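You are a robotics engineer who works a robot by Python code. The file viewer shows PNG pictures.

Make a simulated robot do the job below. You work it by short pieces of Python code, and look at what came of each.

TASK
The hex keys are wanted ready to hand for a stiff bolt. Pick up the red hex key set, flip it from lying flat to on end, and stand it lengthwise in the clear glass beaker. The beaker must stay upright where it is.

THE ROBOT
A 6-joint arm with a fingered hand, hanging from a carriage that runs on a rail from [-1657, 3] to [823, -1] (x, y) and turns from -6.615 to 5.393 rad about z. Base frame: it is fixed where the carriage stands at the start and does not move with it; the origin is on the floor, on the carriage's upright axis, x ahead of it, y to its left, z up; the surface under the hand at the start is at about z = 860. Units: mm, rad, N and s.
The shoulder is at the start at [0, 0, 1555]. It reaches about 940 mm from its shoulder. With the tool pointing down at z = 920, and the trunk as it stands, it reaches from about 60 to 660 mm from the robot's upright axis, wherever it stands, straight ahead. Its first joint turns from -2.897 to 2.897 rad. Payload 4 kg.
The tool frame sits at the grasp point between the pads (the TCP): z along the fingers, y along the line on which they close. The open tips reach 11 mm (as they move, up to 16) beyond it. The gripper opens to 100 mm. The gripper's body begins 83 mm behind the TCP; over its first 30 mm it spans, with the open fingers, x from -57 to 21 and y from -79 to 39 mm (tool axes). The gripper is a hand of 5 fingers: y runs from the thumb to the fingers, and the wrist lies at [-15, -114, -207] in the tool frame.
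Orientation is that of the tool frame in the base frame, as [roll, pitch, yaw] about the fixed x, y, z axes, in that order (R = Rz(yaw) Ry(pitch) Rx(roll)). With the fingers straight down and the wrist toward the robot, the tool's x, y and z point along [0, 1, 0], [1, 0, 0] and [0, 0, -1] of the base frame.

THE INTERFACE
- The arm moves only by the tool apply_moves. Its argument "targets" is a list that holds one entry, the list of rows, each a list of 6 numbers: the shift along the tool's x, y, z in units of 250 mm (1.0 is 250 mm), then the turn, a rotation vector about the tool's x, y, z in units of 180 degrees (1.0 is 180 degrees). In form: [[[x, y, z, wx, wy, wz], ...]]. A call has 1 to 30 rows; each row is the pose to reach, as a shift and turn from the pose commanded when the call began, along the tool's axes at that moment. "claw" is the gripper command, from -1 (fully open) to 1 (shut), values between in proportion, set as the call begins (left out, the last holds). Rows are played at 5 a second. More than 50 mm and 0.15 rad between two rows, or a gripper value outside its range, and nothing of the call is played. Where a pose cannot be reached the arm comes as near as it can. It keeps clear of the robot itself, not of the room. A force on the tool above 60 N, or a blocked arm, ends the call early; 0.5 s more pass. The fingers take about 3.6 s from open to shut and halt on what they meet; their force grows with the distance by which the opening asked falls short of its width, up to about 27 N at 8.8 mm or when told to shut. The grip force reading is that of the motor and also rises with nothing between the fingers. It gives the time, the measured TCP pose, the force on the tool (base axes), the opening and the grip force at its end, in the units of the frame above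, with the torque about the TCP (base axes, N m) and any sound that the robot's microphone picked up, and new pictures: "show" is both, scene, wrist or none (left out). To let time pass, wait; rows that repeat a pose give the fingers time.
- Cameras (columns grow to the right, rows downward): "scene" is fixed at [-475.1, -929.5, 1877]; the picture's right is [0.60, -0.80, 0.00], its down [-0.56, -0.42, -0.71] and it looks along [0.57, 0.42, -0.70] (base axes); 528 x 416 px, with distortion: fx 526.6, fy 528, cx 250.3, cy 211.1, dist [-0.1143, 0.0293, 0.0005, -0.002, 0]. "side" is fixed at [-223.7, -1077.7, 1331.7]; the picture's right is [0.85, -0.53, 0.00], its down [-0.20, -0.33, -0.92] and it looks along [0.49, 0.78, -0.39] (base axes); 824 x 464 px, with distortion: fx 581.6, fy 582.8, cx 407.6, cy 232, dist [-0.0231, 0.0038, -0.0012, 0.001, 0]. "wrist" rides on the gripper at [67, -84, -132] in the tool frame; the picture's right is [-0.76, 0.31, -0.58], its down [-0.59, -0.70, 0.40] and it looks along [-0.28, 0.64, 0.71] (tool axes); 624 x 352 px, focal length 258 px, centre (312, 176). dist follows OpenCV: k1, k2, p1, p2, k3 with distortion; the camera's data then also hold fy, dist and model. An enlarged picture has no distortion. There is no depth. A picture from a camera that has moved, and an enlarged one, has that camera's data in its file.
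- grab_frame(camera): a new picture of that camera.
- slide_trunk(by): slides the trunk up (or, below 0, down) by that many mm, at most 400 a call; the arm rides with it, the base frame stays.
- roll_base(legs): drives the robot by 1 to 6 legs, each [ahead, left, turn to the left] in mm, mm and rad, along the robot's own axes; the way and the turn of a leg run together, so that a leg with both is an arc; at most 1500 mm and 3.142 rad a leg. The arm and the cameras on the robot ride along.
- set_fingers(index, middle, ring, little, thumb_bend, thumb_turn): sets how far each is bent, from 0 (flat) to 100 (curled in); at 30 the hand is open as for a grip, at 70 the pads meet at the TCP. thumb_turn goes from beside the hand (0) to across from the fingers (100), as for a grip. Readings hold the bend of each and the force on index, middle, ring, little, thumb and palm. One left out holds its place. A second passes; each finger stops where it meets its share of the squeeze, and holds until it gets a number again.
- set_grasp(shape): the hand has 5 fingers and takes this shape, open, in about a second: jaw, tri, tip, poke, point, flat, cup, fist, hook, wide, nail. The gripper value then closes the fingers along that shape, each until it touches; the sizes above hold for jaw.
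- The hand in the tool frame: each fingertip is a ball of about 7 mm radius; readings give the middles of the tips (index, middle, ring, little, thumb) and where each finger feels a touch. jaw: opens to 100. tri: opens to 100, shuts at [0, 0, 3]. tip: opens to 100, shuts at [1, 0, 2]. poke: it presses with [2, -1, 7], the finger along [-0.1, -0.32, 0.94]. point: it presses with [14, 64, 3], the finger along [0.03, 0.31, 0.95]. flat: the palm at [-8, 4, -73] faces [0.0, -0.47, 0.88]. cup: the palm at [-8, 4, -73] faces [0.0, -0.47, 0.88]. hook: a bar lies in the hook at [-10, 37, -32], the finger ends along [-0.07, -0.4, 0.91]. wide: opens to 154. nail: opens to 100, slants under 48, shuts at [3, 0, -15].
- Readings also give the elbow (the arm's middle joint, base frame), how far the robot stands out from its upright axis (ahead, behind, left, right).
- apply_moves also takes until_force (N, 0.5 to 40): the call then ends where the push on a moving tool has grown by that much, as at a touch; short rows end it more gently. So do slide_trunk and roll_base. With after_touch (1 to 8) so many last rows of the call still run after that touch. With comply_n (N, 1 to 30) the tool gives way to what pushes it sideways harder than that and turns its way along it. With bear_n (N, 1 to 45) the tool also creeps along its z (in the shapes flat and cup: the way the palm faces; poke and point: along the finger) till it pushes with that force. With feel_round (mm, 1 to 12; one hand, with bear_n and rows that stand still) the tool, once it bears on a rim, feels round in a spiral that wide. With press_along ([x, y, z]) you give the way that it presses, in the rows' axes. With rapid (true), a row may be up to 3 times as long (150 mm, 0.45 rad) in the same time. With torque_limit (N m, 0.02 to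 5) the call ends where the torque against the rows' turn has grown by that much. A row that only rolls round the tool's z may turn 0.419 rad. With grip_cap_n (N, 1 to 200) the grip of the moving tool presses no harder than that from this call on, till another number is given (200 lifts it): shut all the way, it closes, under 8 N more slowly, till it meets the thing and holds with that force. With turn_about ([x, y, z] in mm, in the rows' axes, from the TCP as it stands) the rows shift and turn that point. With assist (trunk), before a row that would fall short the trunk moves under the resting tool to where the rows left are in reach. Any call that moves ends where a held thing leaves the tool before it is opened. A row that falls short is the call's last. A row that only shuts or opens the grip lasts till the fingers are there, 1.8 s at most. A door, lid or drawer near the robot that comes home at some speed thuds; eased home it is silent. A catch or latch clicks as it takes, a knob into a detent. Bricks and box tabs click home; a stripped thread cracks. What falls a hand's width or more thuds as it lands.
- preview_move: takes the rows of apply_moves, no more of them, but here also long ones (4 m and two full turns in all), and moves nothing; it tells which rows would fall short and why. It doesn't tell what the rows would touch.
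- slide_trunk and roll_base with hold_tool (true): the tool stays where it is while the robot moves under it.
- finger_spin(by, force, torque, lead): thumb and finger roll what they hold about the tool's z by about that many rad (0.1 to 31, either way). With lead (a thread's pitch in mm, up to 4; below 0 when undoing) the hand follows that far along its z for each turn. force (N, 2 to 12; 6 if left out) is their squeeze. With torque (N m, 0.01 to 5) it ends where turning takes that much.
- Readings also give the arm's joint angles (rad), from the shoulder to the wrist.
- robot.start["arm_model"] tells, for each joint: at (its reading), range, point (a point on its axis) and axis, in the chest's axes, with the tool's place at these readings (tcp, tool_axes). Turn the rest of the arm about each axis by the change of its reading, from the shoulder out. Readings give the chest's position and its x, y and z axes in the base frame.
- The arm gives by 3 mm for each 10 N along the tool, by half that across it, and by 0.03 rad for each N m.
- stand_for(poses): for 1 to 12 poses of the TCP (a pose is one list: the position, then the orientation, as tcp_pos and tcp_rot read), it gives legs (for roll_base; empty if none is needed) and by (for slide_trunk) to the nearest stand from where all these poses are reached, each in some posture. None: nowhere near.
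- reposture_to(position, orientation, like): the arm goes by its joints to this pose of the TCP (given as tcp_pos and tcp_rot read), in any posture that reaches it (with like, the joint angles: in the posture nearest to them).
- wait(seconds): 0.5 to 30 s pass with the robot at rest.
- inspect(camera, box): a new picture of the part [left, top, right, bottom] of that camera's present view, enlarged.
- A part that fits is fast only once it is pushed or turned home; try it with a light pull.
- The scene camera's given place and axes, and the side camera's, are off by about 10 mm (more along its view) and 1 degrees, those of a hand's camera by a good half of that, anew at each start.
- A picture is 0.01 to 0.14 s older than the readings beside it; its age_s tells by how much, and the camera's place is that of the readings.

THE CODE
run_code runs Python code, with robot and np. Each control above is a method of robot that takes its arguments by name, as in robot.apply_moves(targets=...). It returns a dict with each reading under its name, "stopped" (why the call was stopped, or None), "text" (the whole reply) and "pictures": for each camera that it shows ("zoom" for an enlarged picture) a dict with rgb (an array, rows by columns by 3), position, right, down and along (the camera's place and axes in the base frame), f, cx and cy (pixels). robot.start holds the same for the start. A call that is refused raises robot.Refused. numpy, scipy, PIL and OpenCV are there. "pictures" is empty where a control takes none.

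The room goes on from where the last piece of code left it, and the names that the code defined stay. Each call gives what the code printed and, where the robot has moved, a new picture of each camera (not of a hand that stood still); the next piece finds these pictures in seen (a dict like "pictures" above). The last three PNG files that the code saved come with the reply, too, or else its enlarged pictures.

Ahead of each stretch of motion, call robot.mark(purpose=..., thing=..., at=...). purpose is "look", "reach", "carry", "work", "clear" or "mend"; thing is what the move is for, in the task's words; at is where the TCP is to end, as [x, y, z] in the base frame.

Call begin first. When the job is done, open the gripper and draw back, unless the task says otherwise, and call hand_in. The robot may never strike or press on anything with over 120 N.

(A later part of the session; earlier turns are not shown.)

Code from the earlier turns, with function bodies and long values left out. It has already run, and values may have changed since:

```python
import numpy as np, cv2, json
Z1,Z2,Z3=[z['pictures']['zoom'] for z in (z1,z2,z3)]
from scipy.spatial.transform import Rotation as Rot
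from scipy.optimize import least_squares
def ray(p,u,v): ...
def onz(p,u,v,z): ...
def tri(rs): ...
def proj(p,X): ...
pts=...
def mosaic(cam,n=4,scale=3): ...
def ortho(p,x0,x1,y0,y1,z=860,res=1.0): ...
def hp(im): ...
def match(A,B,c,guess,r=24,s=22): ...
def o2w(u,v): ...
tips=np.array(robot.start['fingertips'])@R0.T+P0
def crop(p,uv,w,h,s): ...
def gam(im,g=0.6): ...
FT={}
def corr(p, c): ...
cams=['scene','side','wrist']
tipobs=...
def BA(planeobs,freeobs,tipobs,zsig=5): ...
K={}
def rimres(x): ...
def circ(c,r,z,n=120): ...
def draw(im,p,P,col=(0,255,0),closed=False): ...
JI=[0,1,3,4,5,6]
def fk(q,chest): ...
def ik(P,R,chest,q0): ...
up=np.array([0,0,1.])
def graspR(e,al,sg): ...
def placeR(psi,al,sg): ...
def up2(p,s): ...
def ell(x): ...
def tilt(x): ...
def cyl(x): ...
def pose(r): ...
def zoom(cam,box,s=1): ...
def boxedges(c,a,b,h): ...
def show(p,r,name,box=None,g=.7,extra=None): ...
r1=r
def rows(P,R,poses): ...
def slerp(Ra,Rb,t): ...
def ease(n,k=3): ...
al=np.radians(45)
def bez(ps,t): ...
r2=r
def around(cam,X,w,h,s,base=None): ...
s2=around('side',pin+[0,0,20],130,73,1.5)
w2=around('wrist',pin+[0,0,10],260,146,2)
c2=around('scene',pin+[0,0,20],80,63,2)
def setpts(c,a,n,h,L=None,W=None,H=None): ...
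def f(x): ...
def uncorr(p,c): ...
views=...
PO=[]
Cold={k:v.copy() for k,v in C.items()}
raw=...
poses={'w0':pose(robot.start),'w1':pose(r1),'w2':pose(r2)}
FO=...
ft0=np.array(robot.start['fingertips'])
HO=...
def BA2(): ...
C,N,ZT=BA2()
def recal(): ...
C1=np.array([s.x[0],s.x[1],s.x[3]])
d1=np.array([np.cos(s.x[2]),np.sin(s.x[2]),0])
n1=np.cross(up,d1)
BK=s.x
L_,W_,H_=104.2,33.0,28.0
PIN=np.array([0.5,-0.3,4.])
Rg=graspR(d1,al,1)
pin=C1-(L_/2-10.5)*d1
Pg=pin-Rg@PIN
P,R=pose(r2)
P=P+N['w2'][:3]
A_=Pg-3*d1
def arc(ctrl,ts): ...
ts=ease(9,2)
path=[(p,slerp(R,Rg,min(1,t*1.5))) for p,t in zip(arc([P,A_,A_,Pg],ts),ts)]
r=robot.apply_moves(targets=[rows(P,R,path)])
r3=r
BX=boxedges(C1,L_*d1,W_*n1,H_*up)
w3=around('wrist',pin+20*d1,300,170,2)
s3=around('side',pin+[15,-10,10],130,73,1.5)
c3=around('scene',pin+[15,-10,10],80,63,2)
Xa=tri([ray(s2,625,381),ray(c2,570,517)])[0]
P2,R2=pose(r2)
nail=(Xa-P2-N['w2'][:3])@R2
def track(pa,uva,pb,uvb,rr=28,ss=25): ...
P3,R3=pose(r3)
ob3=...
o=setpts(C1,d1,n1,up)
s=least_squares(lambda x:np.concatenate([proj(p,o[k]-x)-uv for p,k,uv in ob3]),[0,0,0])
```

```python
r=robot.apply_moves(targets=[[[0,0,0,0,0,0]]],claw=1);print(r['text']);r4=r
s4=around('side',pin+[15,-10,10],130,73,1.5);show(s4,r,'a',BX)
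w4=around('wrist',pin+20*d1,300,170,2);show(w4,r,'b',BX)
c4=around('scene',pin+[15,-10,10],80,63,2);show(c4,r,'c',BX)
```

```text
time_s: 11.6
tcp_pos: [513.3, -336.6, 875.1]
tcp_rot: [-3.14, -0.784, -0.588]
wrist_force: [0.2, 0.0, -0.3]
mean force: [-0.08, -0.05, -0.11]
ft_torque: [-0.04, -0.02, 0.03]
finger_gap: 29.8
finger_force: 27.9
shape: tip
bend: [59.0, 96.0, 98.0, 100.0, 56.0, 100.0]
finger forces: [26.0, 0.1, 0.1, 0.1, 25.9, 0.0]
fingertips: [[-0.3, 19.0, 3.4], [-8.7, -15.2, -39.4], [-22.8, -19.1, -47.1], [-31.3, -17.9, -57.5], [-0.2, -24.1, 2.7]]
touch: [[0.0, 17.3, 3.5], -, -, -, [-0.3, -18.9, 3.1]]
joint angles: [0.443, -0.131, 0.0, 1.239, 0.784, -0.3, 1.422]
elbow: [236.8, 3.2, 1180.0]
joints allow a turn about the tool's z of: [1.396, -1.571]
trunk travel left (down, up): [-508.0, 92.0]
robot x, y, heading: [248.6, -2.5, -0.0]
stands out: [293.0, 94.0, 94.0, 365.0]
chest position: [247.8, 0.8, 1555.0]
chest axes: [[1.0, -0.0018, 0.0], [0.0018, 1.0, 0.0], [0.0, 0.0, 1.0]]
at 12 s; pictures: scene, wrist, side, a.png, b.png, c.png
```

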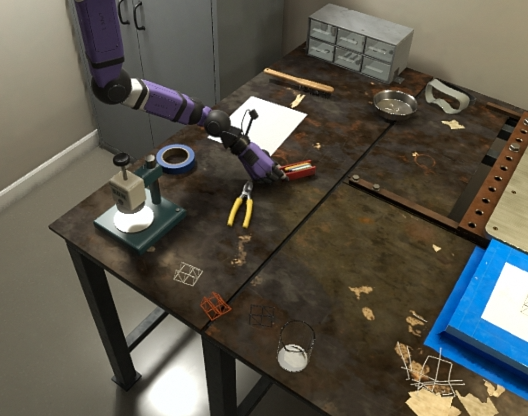

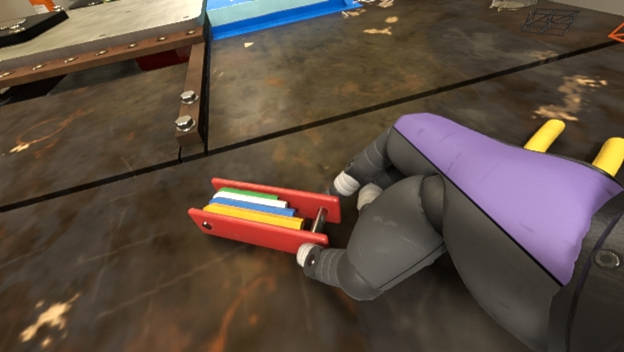

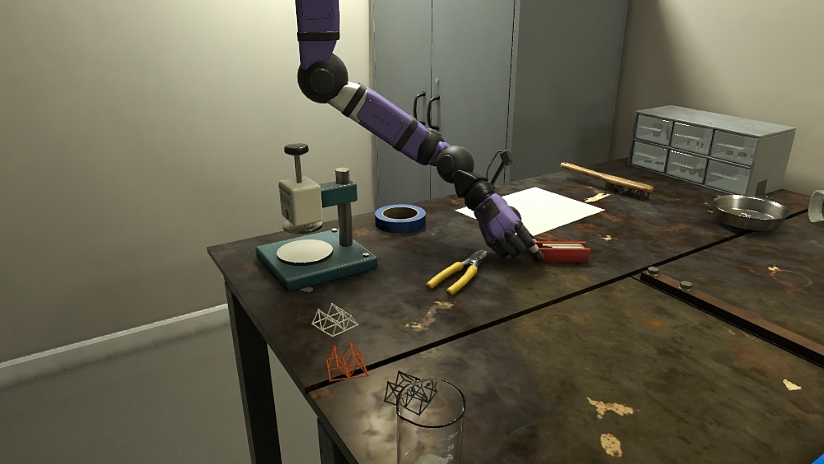

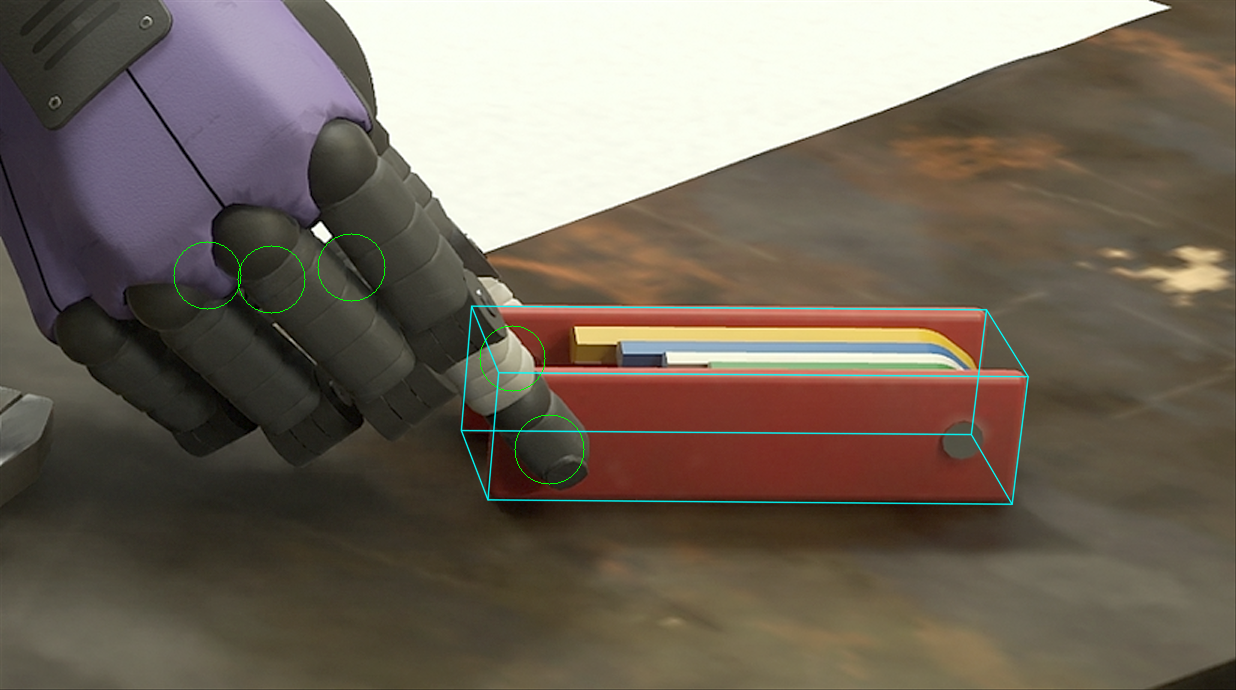

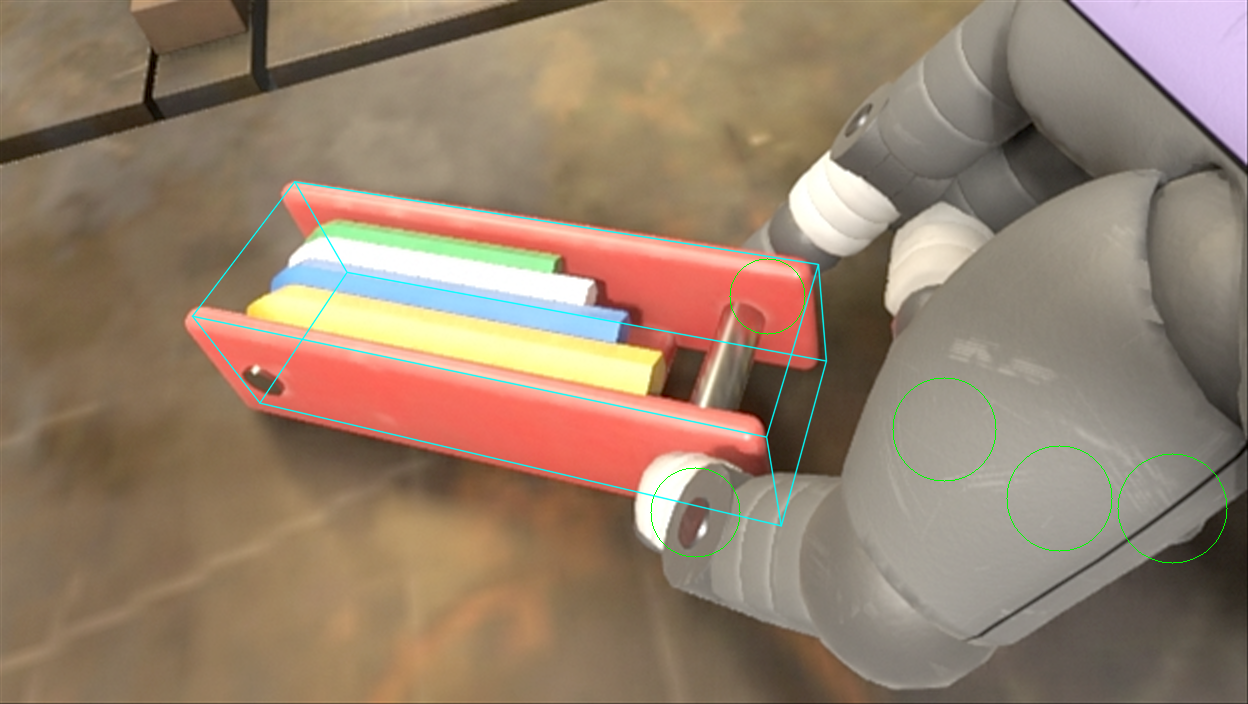

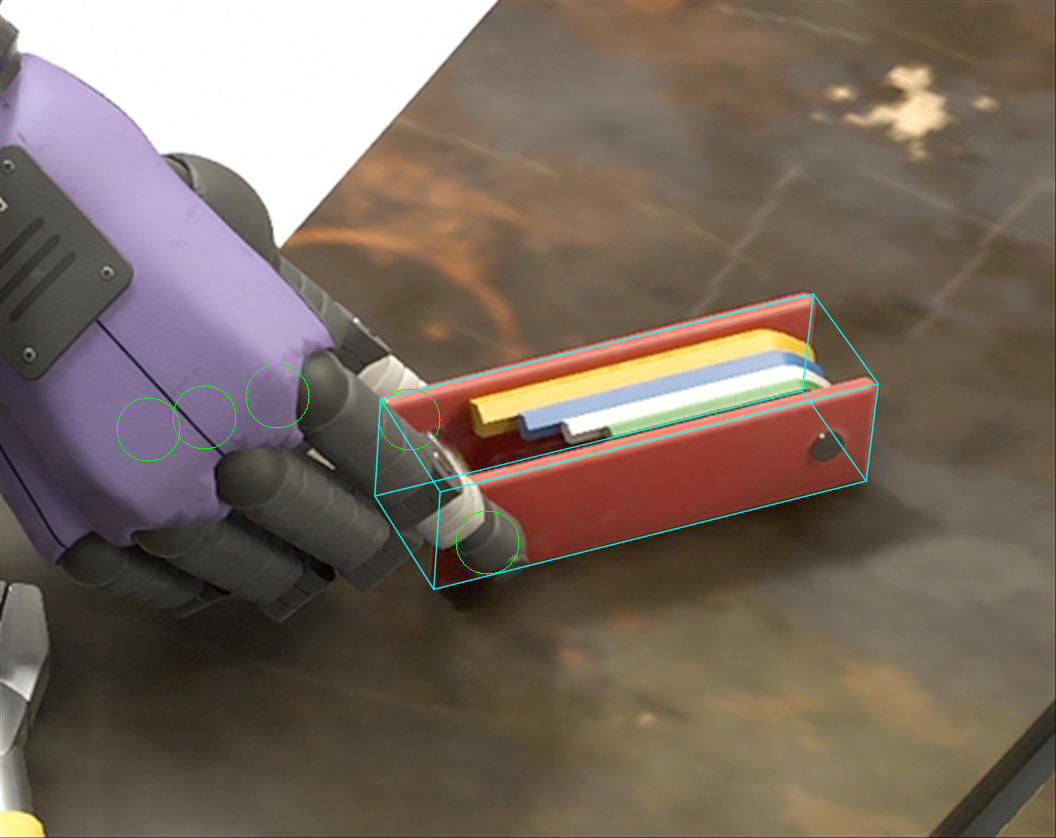

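```python
P4,R4=pose(r4)
ct=(C1+0.7*n1-P4)@R4;et=d1@R4;ut=up@R4;nt=n1@R4;print(ct,et,ut,nt)
bn=np.array([BK[4],BK[5],1]);bn/=np.linalg.norm(bn);bc=BK[:3]
def toolR(psi,et,ut):
    e=-bn;u=np.array([np.cos(psi),np.sin(psi),0]);u-=e*(u@e);u/=np.linalg.norm(u)
    return np.array([e,u,np.cross(e,u)]).T@np.array([et,ut,np.cross(et,ut)])
psi=np.radians(30)
Rp=toolR(psi,et,ut)
def toolP(h,Rp,ct): return bc+bn*(h+L_/2)-Rp@ct   # h: set's lower end above the rim
Pab=toolP(22,Rp,ct);Pfin=toolP(-93,Rp,ct);print(Pab,Pfin)
n=25
ts=ease(n,4)
ctrl=[P4,P4+[25,-25,190],[330,-520,1100],Pab]
T=np.linspace(0,1,n+1)[1:]
v=np.minimum(np.minimum(np.arange(1,n+1)/12,1),np.arange(n,0,-1)/4.5);ts=np.cumsum(v)/v.sum()
pos=arc(ctrl,ts)
tf=np.r_[ease(15,2),np.ones(n-15)];ty=np.r_[ease(19,2),np.ones(n-19)]
Rflip=lambda t:Rot.from_rotvec(n1*t*np.pi/2).as_matrix()
rest=Rot.from_matrix(Rp@(Rflip(1)@R4).T).as_rotvec();print(rest)
path=[(p,Rot.from_rotvec(rest*b).as_matrix()@Rflip(a)@R4) for p,a,b in zip(pos,tf,ty)]
q=np.array(r4['joint angles'])[JI];ch=np.array(r4['chest position']);prev=(P4,R4)
cor=np.array([ct+a*et*L_/2+b*nt*W_/2+c*ut*H_/2 for a in(-1,1) for b in(-1,1) for c in(-1,1)])
for p_,R_ in path:
    q,err=ik(p_,R_,ch,q);J=fk(q,ch)[2]
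    print(p_.round(),q,round(err,3),'low',(cor@R_.T+p_)[:,2].min().round(),'step',np.linalg.norm(p_-prev[0]).round(),round(Rot.from_matrix(prev[1].T@R_).magnitude(),3),'elbow',J[2].round());prev=(p_,R_)
print(ik(Pfin,Rp,ch,q))
print(robot.preview_move(targets=[rows(P4,R4,path+[(toolP(h,Rp,ct),Rp) for h in(-20,-60,-96)])])['text'])
```

```text
[29.8  -1.51 31.44] [ 0.71 -0.01  0.71] [ 0.71 -0.   -0.71] [-0.01 -1.   -0.  ]
[  41.69 -686.87 1073.8 ] [  43.9  -680.34  959.01]
[ 0.04 -0.05  1.1 ]
[ 514. -337.  878.] [ 0.47 -0.13  1.28  0.76 -0.34  1.36] 0.0 low 859.0 step 3.0 0.045 elbow [ 237.    6. 1182.]
[ 514. -338.  885.] [ 0.5  -0.14  1.35  0.74 -0.43  1.23] 0.0 low 858.0 step 7.0 0.091 elbow [ 235.    8. 1182.]
[ 515. -340.  894.] [ 0.54 -0.13  1.43  0.73 -0.57  1.04] 0.0 low 857.0 step 10.0 0.136 elbow [ 238.    7. 1182.]
[ 515. -342.  907.] [ 0.56 -0.1   1.5   0.77 -0.7   0.84] 0.0 low 859.0 step 13.0 0.136 elbow [ 246.    2. 1182.]
[ 514. -347.  923.] [ 0.57 -0.06  1.54  0.86 -0.82  0.6 ] 0.0 low 865.0 step 16.0 0.136 elbow [ 260.   -7. 1182.]
[ 512. -353.  941.] [ 0.57 -0.    1.56  1.01 -0.91  0.33] 0.0 low 875.0 step 20.0 0.136 elbow [ 279.  -19. 1184.]
[ 506. -361.  961.] [ 0.57  0.07  1.56  1.19 -0.96  0.01] 0.0 low 887.0 step 23.0 0.136 elbow [ 302.  -34. 1188.]
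[ 496. -373.  982.] [ 0.59  0.15  1.55  1.36 -0.98 -0.31] 0.0 low 901.0 step 26.0 0.136 elbow [ 324.  -50. 1194.]
[ 481. -388. 1003.] [ 0.62  0.21  1.54  1.47 -0.96 -0.57] 0.013 low 916.0 step 29.0 0.136 elbow [ 340.  -65. 1200.]
[ 461. -406. 1021.] [ 0.67  0.23  1.54  1.47 -0.93 -0.74] 0.047 low 930.0 step 33.0 0.136 elbow [ 343.  -76. 1203.]
[ 436. -427. 1037.] [ 0.72  0.25  1.53  1.47 -0.88 -0.92] 0.059 low 943.0 step 36.0 0.136 elbow [ 345.  -85. 1205.]
[ 407. -449. 1051.] [ 0.77  0.27  1.54  1.47 -0.83 -1.09] 0.045 low 954.0 step 39.0 0.136 elbow [ 344.  -94. 1207.]
[ 377. -472. 1061.] [ 0.82  0.28  1.54  1.47 -0.77 -1.25] 0.007 low 964.0 step 39.0 0.136 elbow [ 343. -101. 1209.]
[ 346. -494. 1069.] [ 0.89  0.26  1.57  1.36 -0.75 -1.32] 0.0 low 972.0 step 39.0 0.103 elbow [ 330. -101. 1206.]
[ 314. -516. 1074.] [ 0.99  0.22  1.62  1.21 -0.77 -1.34] 0.0 low 978.0 step 39.0 0.076 elbow [ 312.  -98. 1201.]
[ 282. -538. 1078.] [ 1.13  0.19  1.66  1.   -0.82 -1.32] 0.0 low 981.0 step 39.0 0.065 elbow [ 294.  -97. 1198.]
[ 249. -560. 1080.] [ 1.27  0.18  1.67  0.76 -0.87 -1.26] 0.0 low 984.0 step 39.0 0.065 elbow [ 278.  -98. 1197.]
[ 216. -581. 1081.] [ 1.41  0.19  1.65  0.53 -0.9  -1.19] 0.0 low 985.0 step 39.0 0.043 elbow [ 265. -106. 1198.]
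[ 183. -602. 1081.] [ 1.53  0.23  1.6   0.34 -0.9  -1.12] 0.0 low 985.0 step 39.0 0.022 elbow [ 253. -120. 1202.]
[ 150. -622. 1081.] [ 1.62  0.28  1.52  0.22 -0.88 -1.08] 0.0 low 984.0 step 39.0 0.0 elbow [ 241. -139. 1209.]
[ 116. -643. 1079.] [ 1.7   0.35  1.42  0.11 -0.85 -1.04] 0.0 low 983.0 step 39.0 0.0 elbow [ 226. -160. 1219.]
[  87. -661. 1077.] [ 1.77  0.41  1.31  0.03 -0.81 -1.02] 0.0 low 981.0 step 35.0 0.0 elbow [ 211. -179. 1230.]
[  64. -674. 1076.] [ 1.81  0.47  1.22 -0.02 -0.77 -1.01] 0.0 low 979.0 step 26.0 0.0 elbow [ 199. -195. 1241.]
[  49. -683. 1074.] [ 1.84  0.51  1.15 -0.05 -0.74 -1.01] 0.0 low 978.0 step 17.0 0.0 elbow [ 191. -205. 1249.]
[  42. -687. 1074.] [ 1.85  0.53  1.11 -0.06 -0.73 -1.01] 0.0 low 977.0 step 9.0 0.0 elbow [ 186. -211. 1254.]
(array([ 1.85,  0.64,  0.56, -0.05, -0.28, -1.04]), np.float64(9.292714259228974e-10))
would fall short: row 9, 10, 11, 12, 13 (row 9: joint 4 at its end (1 is at the shoulder); short by 7.0 mm and 0.035 rad; another posture of the arm reaches the last pose; with assist the robot looks for a place from which the rows are in reach)
fingertips at the last pose, as now bent (base frame): [[52.0, -700.0, 954.0], [55.0, -659.0, 994.0], [48.0, -659.0, 1009.0], [50.0, -660.0, 1021.0], [30.0, -662.0, 956.0]]
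at 12 s; pictures: scene, wrist, side
```

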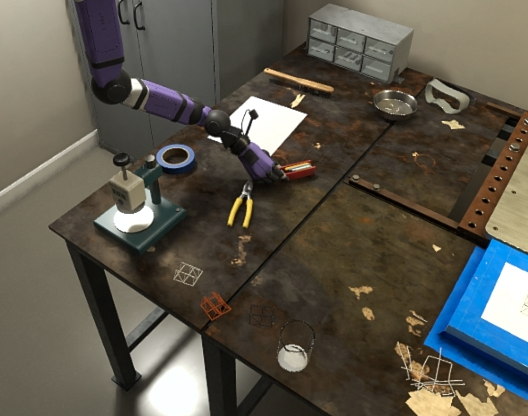

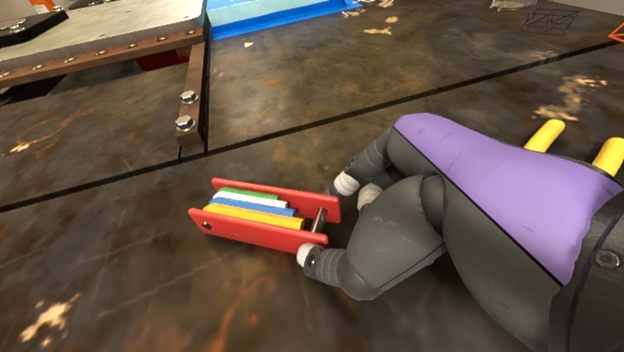

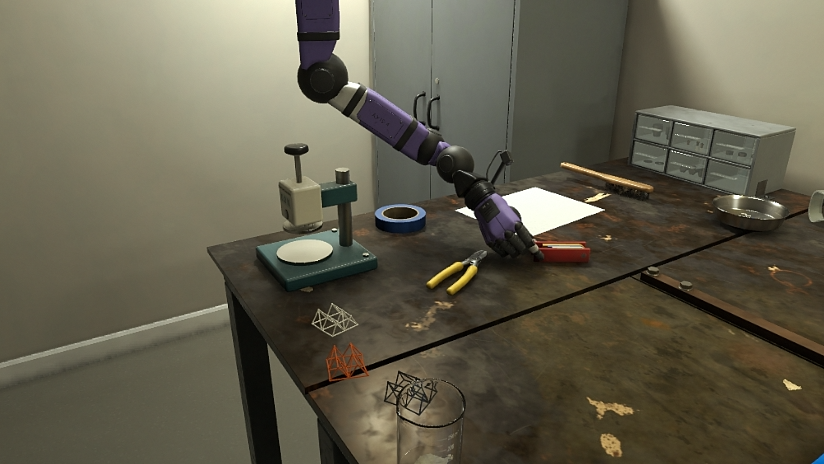

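```python
n=25
v=np.minimum(np.minimum((np.arange(1,n+1)/11)**.7,1),np.arange(n,0,-1)/4.5);ts=np.cumsum(v)/v.sum()
pos=arc(ctrl,ts)
tf=np.r_[ease(19,2),np.ones(n-19)];ty=np.r_[ease(16,3),np.ones(n-16)]
path=[(p,Rot.from_rotvec(rest*b).as_matrix()@Rflip(a)@R4) for p,a,b in zip(pos,tf,ty)]
q=np.array(r4['joint angles'])[JI];prev=(P4,R4);ok=True
for p_,R_ in path:
    q,err=ik(p_,R_,ch,q);low=(cor@R_.T+p_)[:,2].min();st=Rot.from_matrix(prev[1].T@R_).magnitude()
    print(p_.round(),q,'low',low.round(),'step',np.linalg.norm(p_-prev[0]).round(),round(st,3));prev=(p_,R_)
    ok&=err<1e-3 and low>861 and st<.148 and q[3]<1.42
pv=robot.preview_move(targets=[rows(P4,R4,path)])['text'];print(pv,ok)
assert ok and 'every row is in reach' in pv
robot.mark(purpose='carry',thing='red hex key set',at=[float(a) for a in Pfin])
r=robot.apply_moves(targets=[rows(P4,R4,path)]);print(r['text']);r5=r;print(Pab,Rot.from_matrix(Rp).as_euler('xyz').round(3).tolist())
def held(r):
    P,R=pose(r);return boxedges(P+R@ct,L_*R@et,W_*R@nt,H_*R@ut)
def ring(h,rad):
    a=np.linspace(0,2*np.pi,100);x=np.cross([0,1,0],bn);x/=np.linalg.norm(x);y=np.cross(bn,x)
    return bc+bn*h+rad*(np.outer(np.cos(a),x)+np.outer(np.sin(a),y))
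RG_=[ring(0,34.46),ring(-93,32)]
X=bc+[0,0,55]
s5=around('side',X,360,203,1.5);show(s5,r,'a',held(r),extra=RG_)
w5=around('wrist',X,340,192,2);show(w5,r,'b',held(r),extra=RG_)
c5=around('scene',X-[0,0,20],140,111,2);show(c5,r,'c',held(r),extra=RG_)
```

```text
[ 514. -338.  882.] [ 0.47 -0.14  1.29  0.76 -0.34  1.36] low 864.0 step 7.0 0.037
[ 515. -339.  893.] [ 0.51 -0.15  1.38  0.73 -0.42  1.24] low 869.0 step 11.0 0.074
[ 515. -342.  907.] [ 0.56 -0.16  1.48  0.7  -0.54  1.07] low 874.0 step 15.0 0.111
[ 514. -347.  924.] [ 0.62 -0.16  1.58  0.66 -0.66  0.89] low 883.0 step 18.0 0.124
[ 511. -354.  943.] [ 0.67 -0.14  1.66  0.65 -0.79  0.7 ] low 895.0 step 21.0 0.124
[ 505. -363.  964.] [ 0.72 -0.11  1.72  0.67 -0.9   0.49] low 909.0 step 24.0 0.124
[ 494. -375.  985.] [ 0.76 -0.07  1.77  0.72 -1.01  0.26] low 922.0 step 26.0 0.124
[ 479. -390. 1005.] [ 0.81 -0.03  1.81  0.8  -1.09  0.01] low 936.0 step 29.0 0.124
[ 460. -407. 1022.] [ 0.86  0.03  1.82  0.9  -1.16 -0.26] low 948.0 step 31.0 0.124
[ 436. -427. 1037.] [ 0.92  0.08  1.83  0.98 -1.2  -0.52] low 958.0 step 34.0 0.124
[ 410. -447. 1050.] [ 0.99  0.11  1.82  1.   -1.22 -0.74] low 966.0 step 36.0 0.124
[ 382. -468. 1060.] [ 1.06  0.14  1.82  0.95 -1.23 -0.88] low 971.0 step 36.0 0.124
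[ 353. -489. 1067.] [ 1.15  0.14  1.82  0.81 -1.23 -0.94] low 976.0 step 36.0 0.124
[ 324. -510. 1073.] [ 1.23  0.14  1.81  0.67 -1.21 -0.97] low 979.0 step 36.0 0.111
[ 294. -530. 1077.] [ 1.31  0.15  1.79  0.56 -1.16 -1.01] low 981.0 step 36.0 0.101
[ 264. -550. 1079.] [ 1.37  0.16  1.75  0.49 -1.09 -1.05] low 982.0 step 36.0 0.094
[ 234. -570. 1081.] [ 1.42  0.18  1.7   0.47 -1.   -1.11] low 984.0 step 36.0 0.092
[ 203. -589. 1081.] [ 1.48  0.21  1.64  0.4  -0.94 -1.12] low 985.0 step 36.0 0.062
[ 173. -608. 1081.] [ 1.56  0.25  1.57  0.3  -0.89 -1.11] low 985.0 step 36.0 0.031
[ 142. -627. 1080.] [ 1.64  0.3   1.49  0.19 -0.87 -1.07] low 984.0 step 36.0 0.0
[ 111. -646. 1079.] [ 1.72  0.36  1.4   0.09 -0.84 -1.04] low 982.0 step 36.0 0.0
[  83. -663. 1077.] [ 1.78  0.42  1.3   0.02 -0.8  -1.02] low 981.0 step 32.0 0.0
[  62. -675. 1076.] [ 1.82  0.47  1.21 -0.02 -0.77 -1.01] low 979.0 step 24.0 0.0
[  49. -683. 1074.] [ 1.84  0.51  1.15 -0.05 -0.74 -1.01] low 978.0 step 16.0 0.0
[  42. -687. 1074.] [ 1.85  0.53  1.11 -0.06 -0.73 -1.01] low 977.0 step 8.0 0.0
every row is in reach
fingertips at the last pose, as now bent (base frame): [[49.0, -707.0, 1072.0], [53.0, -666.0, 1112.0], [46.0, -666.0, 1126.0], [47.0, -666.0, 1139.0], [28.0, -668.0, 1074.0]] True
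time_s: 17.0
tcp_pos: [42.4, -688.5, 1075.3]
tcp_rot: [-3.1, 0.742, 0.551]
wrist_force: [0.1, -0.2, -1.8]
ft_torque: [-0.01, -0.02, 0.0]
finger_gap: 28.3
finger_force: 27.2
shape: tip
bend: [59.0, 100.0, 100.0, 100.0, 56.0, 100.0]
finger forces: [24.9, 0.0, 0.0, 0.0, 24.6, 0.0]
fingertips: [[0.6, 20.1, 3.5], [-8.1, -15.8, -49.1], [-22.6, -18.3, -54.8], [-32.2, -17.3, -62.9], [-0.2, -24.1, 2.7]]
touch: [[0.7, 16.5, 3.8], -, -, -, [0.6, -19.2, 3.3]]
joint angles: [1.85, 0.531, 0.0, 1.119, -0.059, -0.731, -1.012]
elbow: [187.3, -212.1, 1254.7]
joints allow a turn about the tool's z of: [1.222, -1.047]
trunk travel left (down, up): [-508.0, 92.0]
robot x, y, heading: [248.6, -2.5, -0.0]
stands out: [274.0, 231.0, 94.0, 717.0]
chest position: [247.8, 0.9, 1555.0]
chest axes: [[1.0, -0.0019, 0.0], [0.0019, 1.0, 0.0001], [0.0, -0.0001, 1.0]]
[  41.69 -686.87 1073.8 ] [-3.097, 0.741, 0.552]
at 17 s; pictures: scene, wrist, side, a.png, b.png, c.png
```

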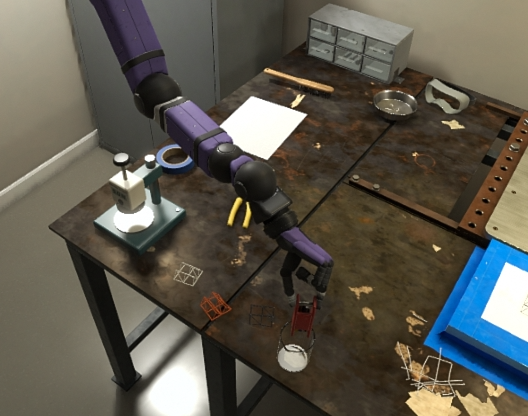

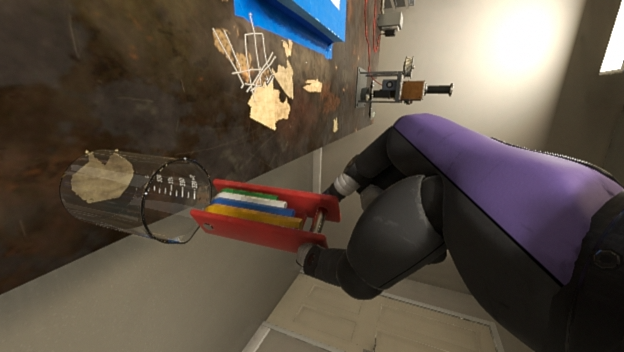

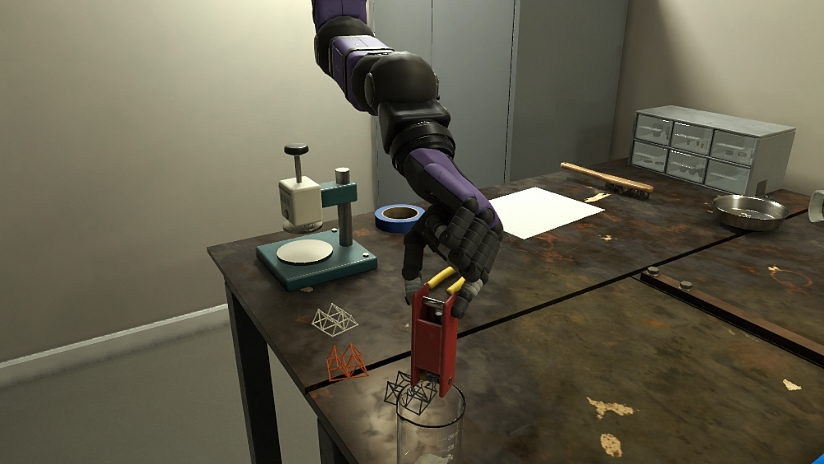

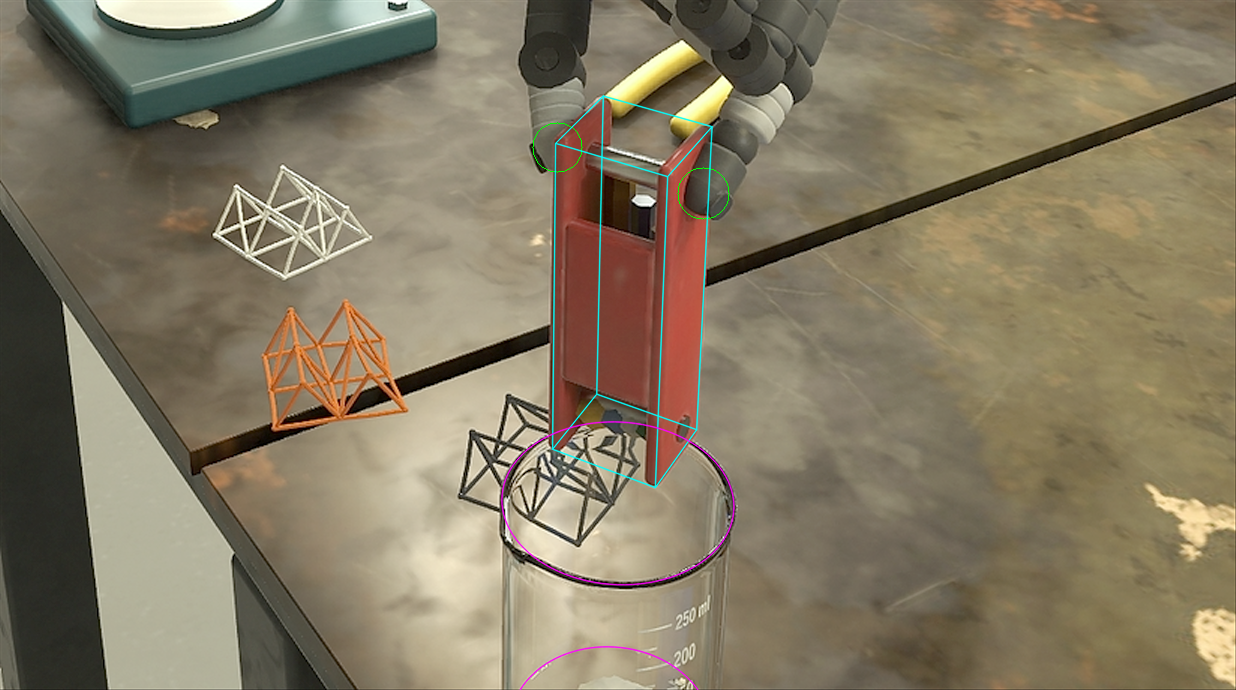

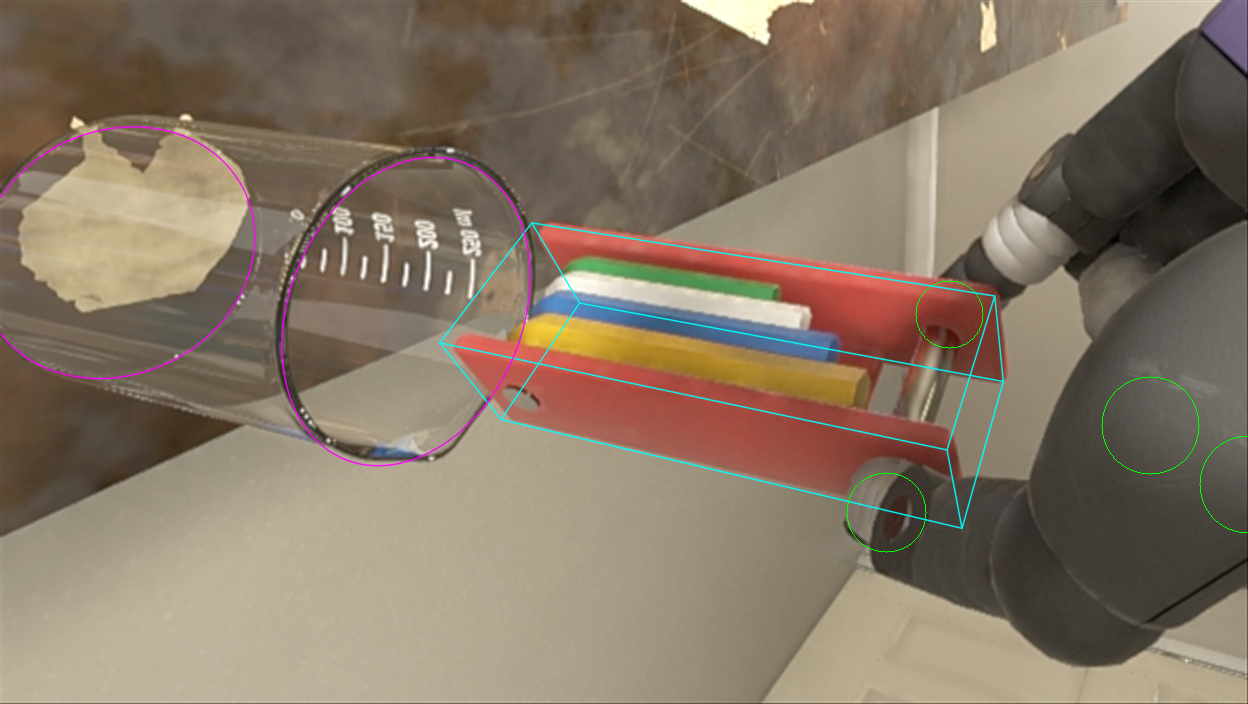

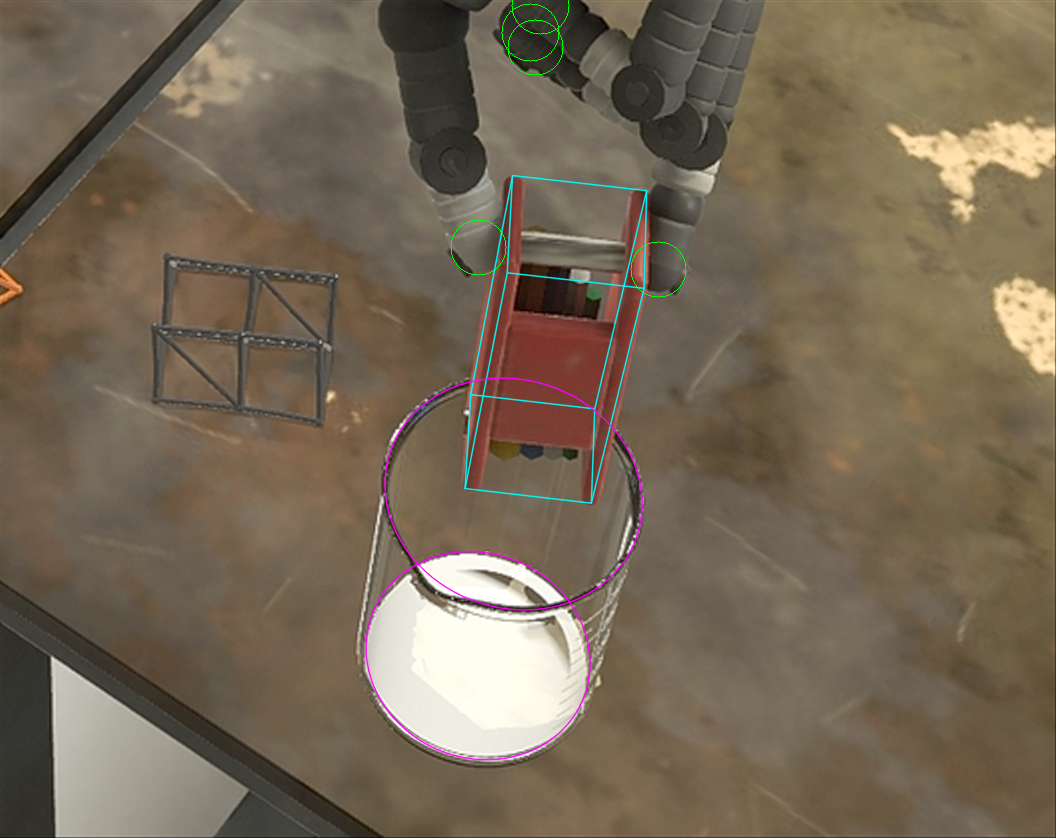

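```python
P5,R5=pose(r5)
X=P5+[0,0,-45]
s5=around('side',X,250,140,1.5);show(s5,r5,'a',g=.55)
c5=around('scene',X+[0,0,10],84,66,2);show(c5,r5,'c',g=.55)
```

```text
at 17 s; pictures: a.png, c.png
```

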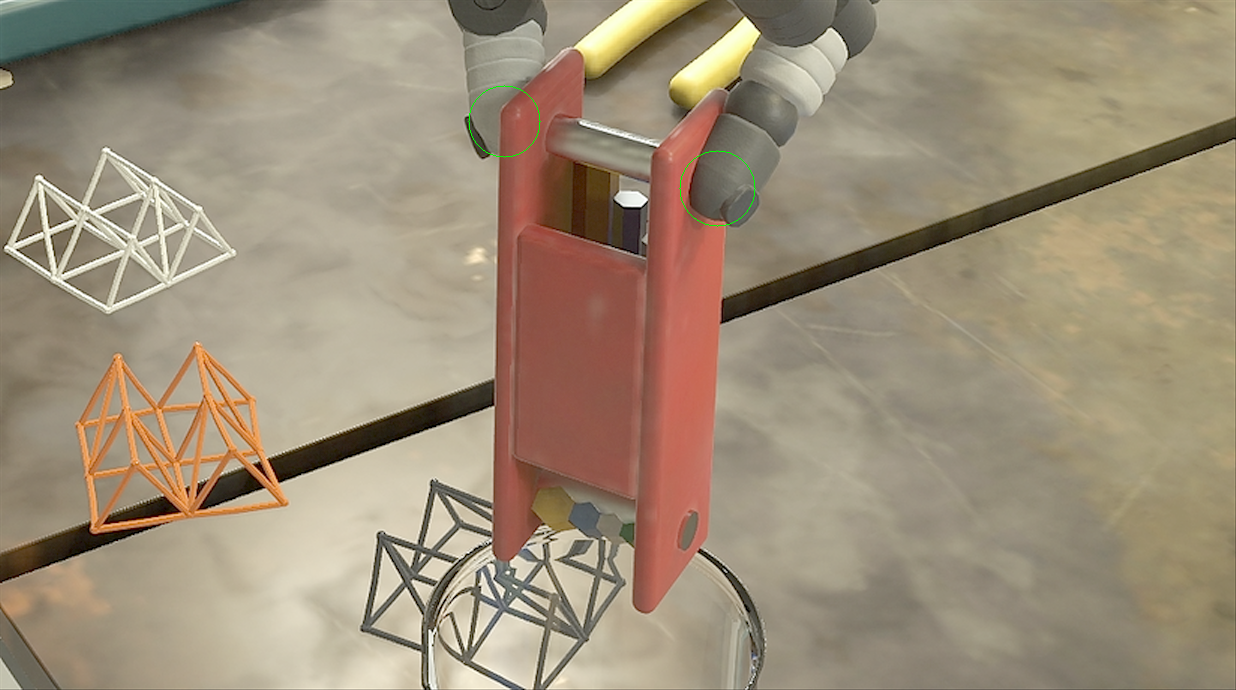

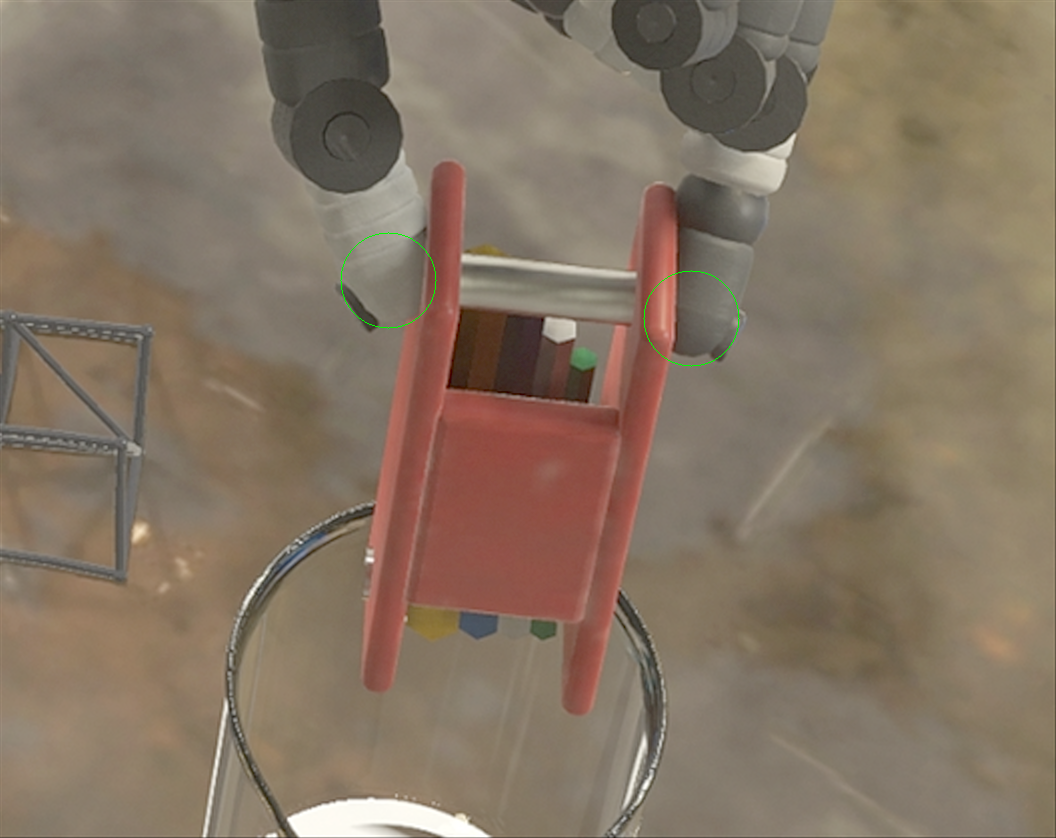

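```python
uB=Rp@ut;yB=-Rp@nt;FB=np.array([uB,yB,bn]).T
Q={}
for k,a,b in(('tTf',(572,57),(449,175)),('tTn',(514,108),(441,318)),('iTf',(718,98),(660,197)),('iTn',(664,158),(658,342)),('tBn',(505,550),(377,678)),('iBn',(645,602),(579,701)),('tnail',(476,137),(356,307)),('inail',(741,205),(731,336))):
    X,e=tri([ray(s5,*a),ray(c5,*b)]);Q[k]=(X-bc)@FB;print(k,Q[k],round(e[0],2))
print('predicted centre',(P5+R5@ct-bc)@FB,'tips',(np.array(r5['fingertips'])[[0,4]]@R5.T+P5-bc)@FB)
# outline of the fingers across the pinch (scene camera looks along the gap)
for k,uv in(('thumb nail top',(335,287)),('thumb side',(322,235)),('thumb joint',(275,130)),('index nail',(746,318)),('index side',(754,255)),('index dip',(768,205)),('index mid',(790,160))):
    o,dd=ray(c5,*uv);xt=R5[:,0];X=o+dd*((P5-o)@xt)/(dd@xt);print(k,(X-bc)@FB-[0,0,115.5])
```

```text
tTf [ 12.32 -13.92 126.28] 0.12
tTn [-12.85 -13.68 128.34] 0.77
iTf [ 12.3   16.76 126.62] 0.06
iTn [-12.69  17.17 127.59] 0.25
tBn [-14.14 -12.98  26.5 ] 0.06
iBn [-14.48  18.14  27.08] 0.09
tnail [ -4.17 -25.52 113.97] 0.05
inail [ -3.07  28.86 115.93] 0.11
predicted centre [-0.16  1.8  75.68] tips [[ -0.98  23.05 116.28]
 [ -0.96 -21.16 117.02]]
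thumb nail top [ -2.13 -28.82  -0.  ]
thumb side [  3.1  -31.53   5.19]
thumb joint [ 13.44 -39.99  15.4 ]
index nail [-0.66 30.85  2.02]
index side [ 5.94 30.98  8.58]
index dip [11.25 32.17 13.89]
index mid [16.13 34.59 18.77]
at 17 s; pictures: none, as the robot has not moved
```

```python
D=FB@np.array([0.8,-0.9,-111.0])
path=[(P5+D*t,R5) for t in ease(9,3)]
robot.mark(purpose='carry',thing='red hex key set',at=[float(a) for a in P5+D-5*bn])
r=robot.apply_moves(targets=[rows(P5,R5,path)]);print(r['text']);r6=r;print(P5+D)
s6=around('side',bc+[0,0,10],150,84,1.5);show(s6,r,'a',g=.55,extra=RG_[:1])
c6=around('scene',bc+[0,0,0],66,52,2);show(c6,r,'c',g=.55,extra=RG_[:1])
w6=around('wrist',bc-[0,0,30],300,170,2);show(w6,r,'b',g=.55)
```

```text
time_s: 19.9
tcp_pos: [43.9, -680.5, 966.0]
tcp_rot: [-3.1, 0.742, 0.551]
wrist_force: [0.3, -0.7, -1.3]
ft_torque: [-0.03, -0.02, -0.01]
finger_gap: 28.3
finger_force: 26.6
shape: tip
bend: [59.0, 100.0, 100.0, 100.0, 56.0, 100.0]
finger forces: [24.8, 0.0, 0.1, 0.1, 24.6, 0.0]
fingertips: [[0.6, 20.1, 3.5], [-8.1, -15.8, -49.1], [-22.6, -18.3, -54.8], [-32.2, -17.3, -62.9], [-0.2, -24.1, 2.7]]
touch: [[1.7, 17.7, 3.9], -, -, -, [-0.5, -19.2, 2.8]]
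joint angles: [1.85, 0.613, 0.0, 0.628, -0.047, -0.323, -1.037]
elbow: [181.0, -234.7, 1270.4]
joints allow a turn about the tool's z of: [0.524, -0.349]
trunk travel left (down, up): [-508.0, 92.0]
robot x, y, heading: [248.6, -2.5, -0.0]
stands out: [274.0, 230.0, 94.0, 709.0]
chest position: [247.8, 0.9, 1555.0]
chest axes: [[1.0, -0.0019, 0.0], [0.0019, 1.0, 0.0001], [0.0, -0.0001, 1.0]]
[  44.78 -681.03  964.57]
at 20 s; pictures: scene, wrist, side, a.png, c.png, b.png
```

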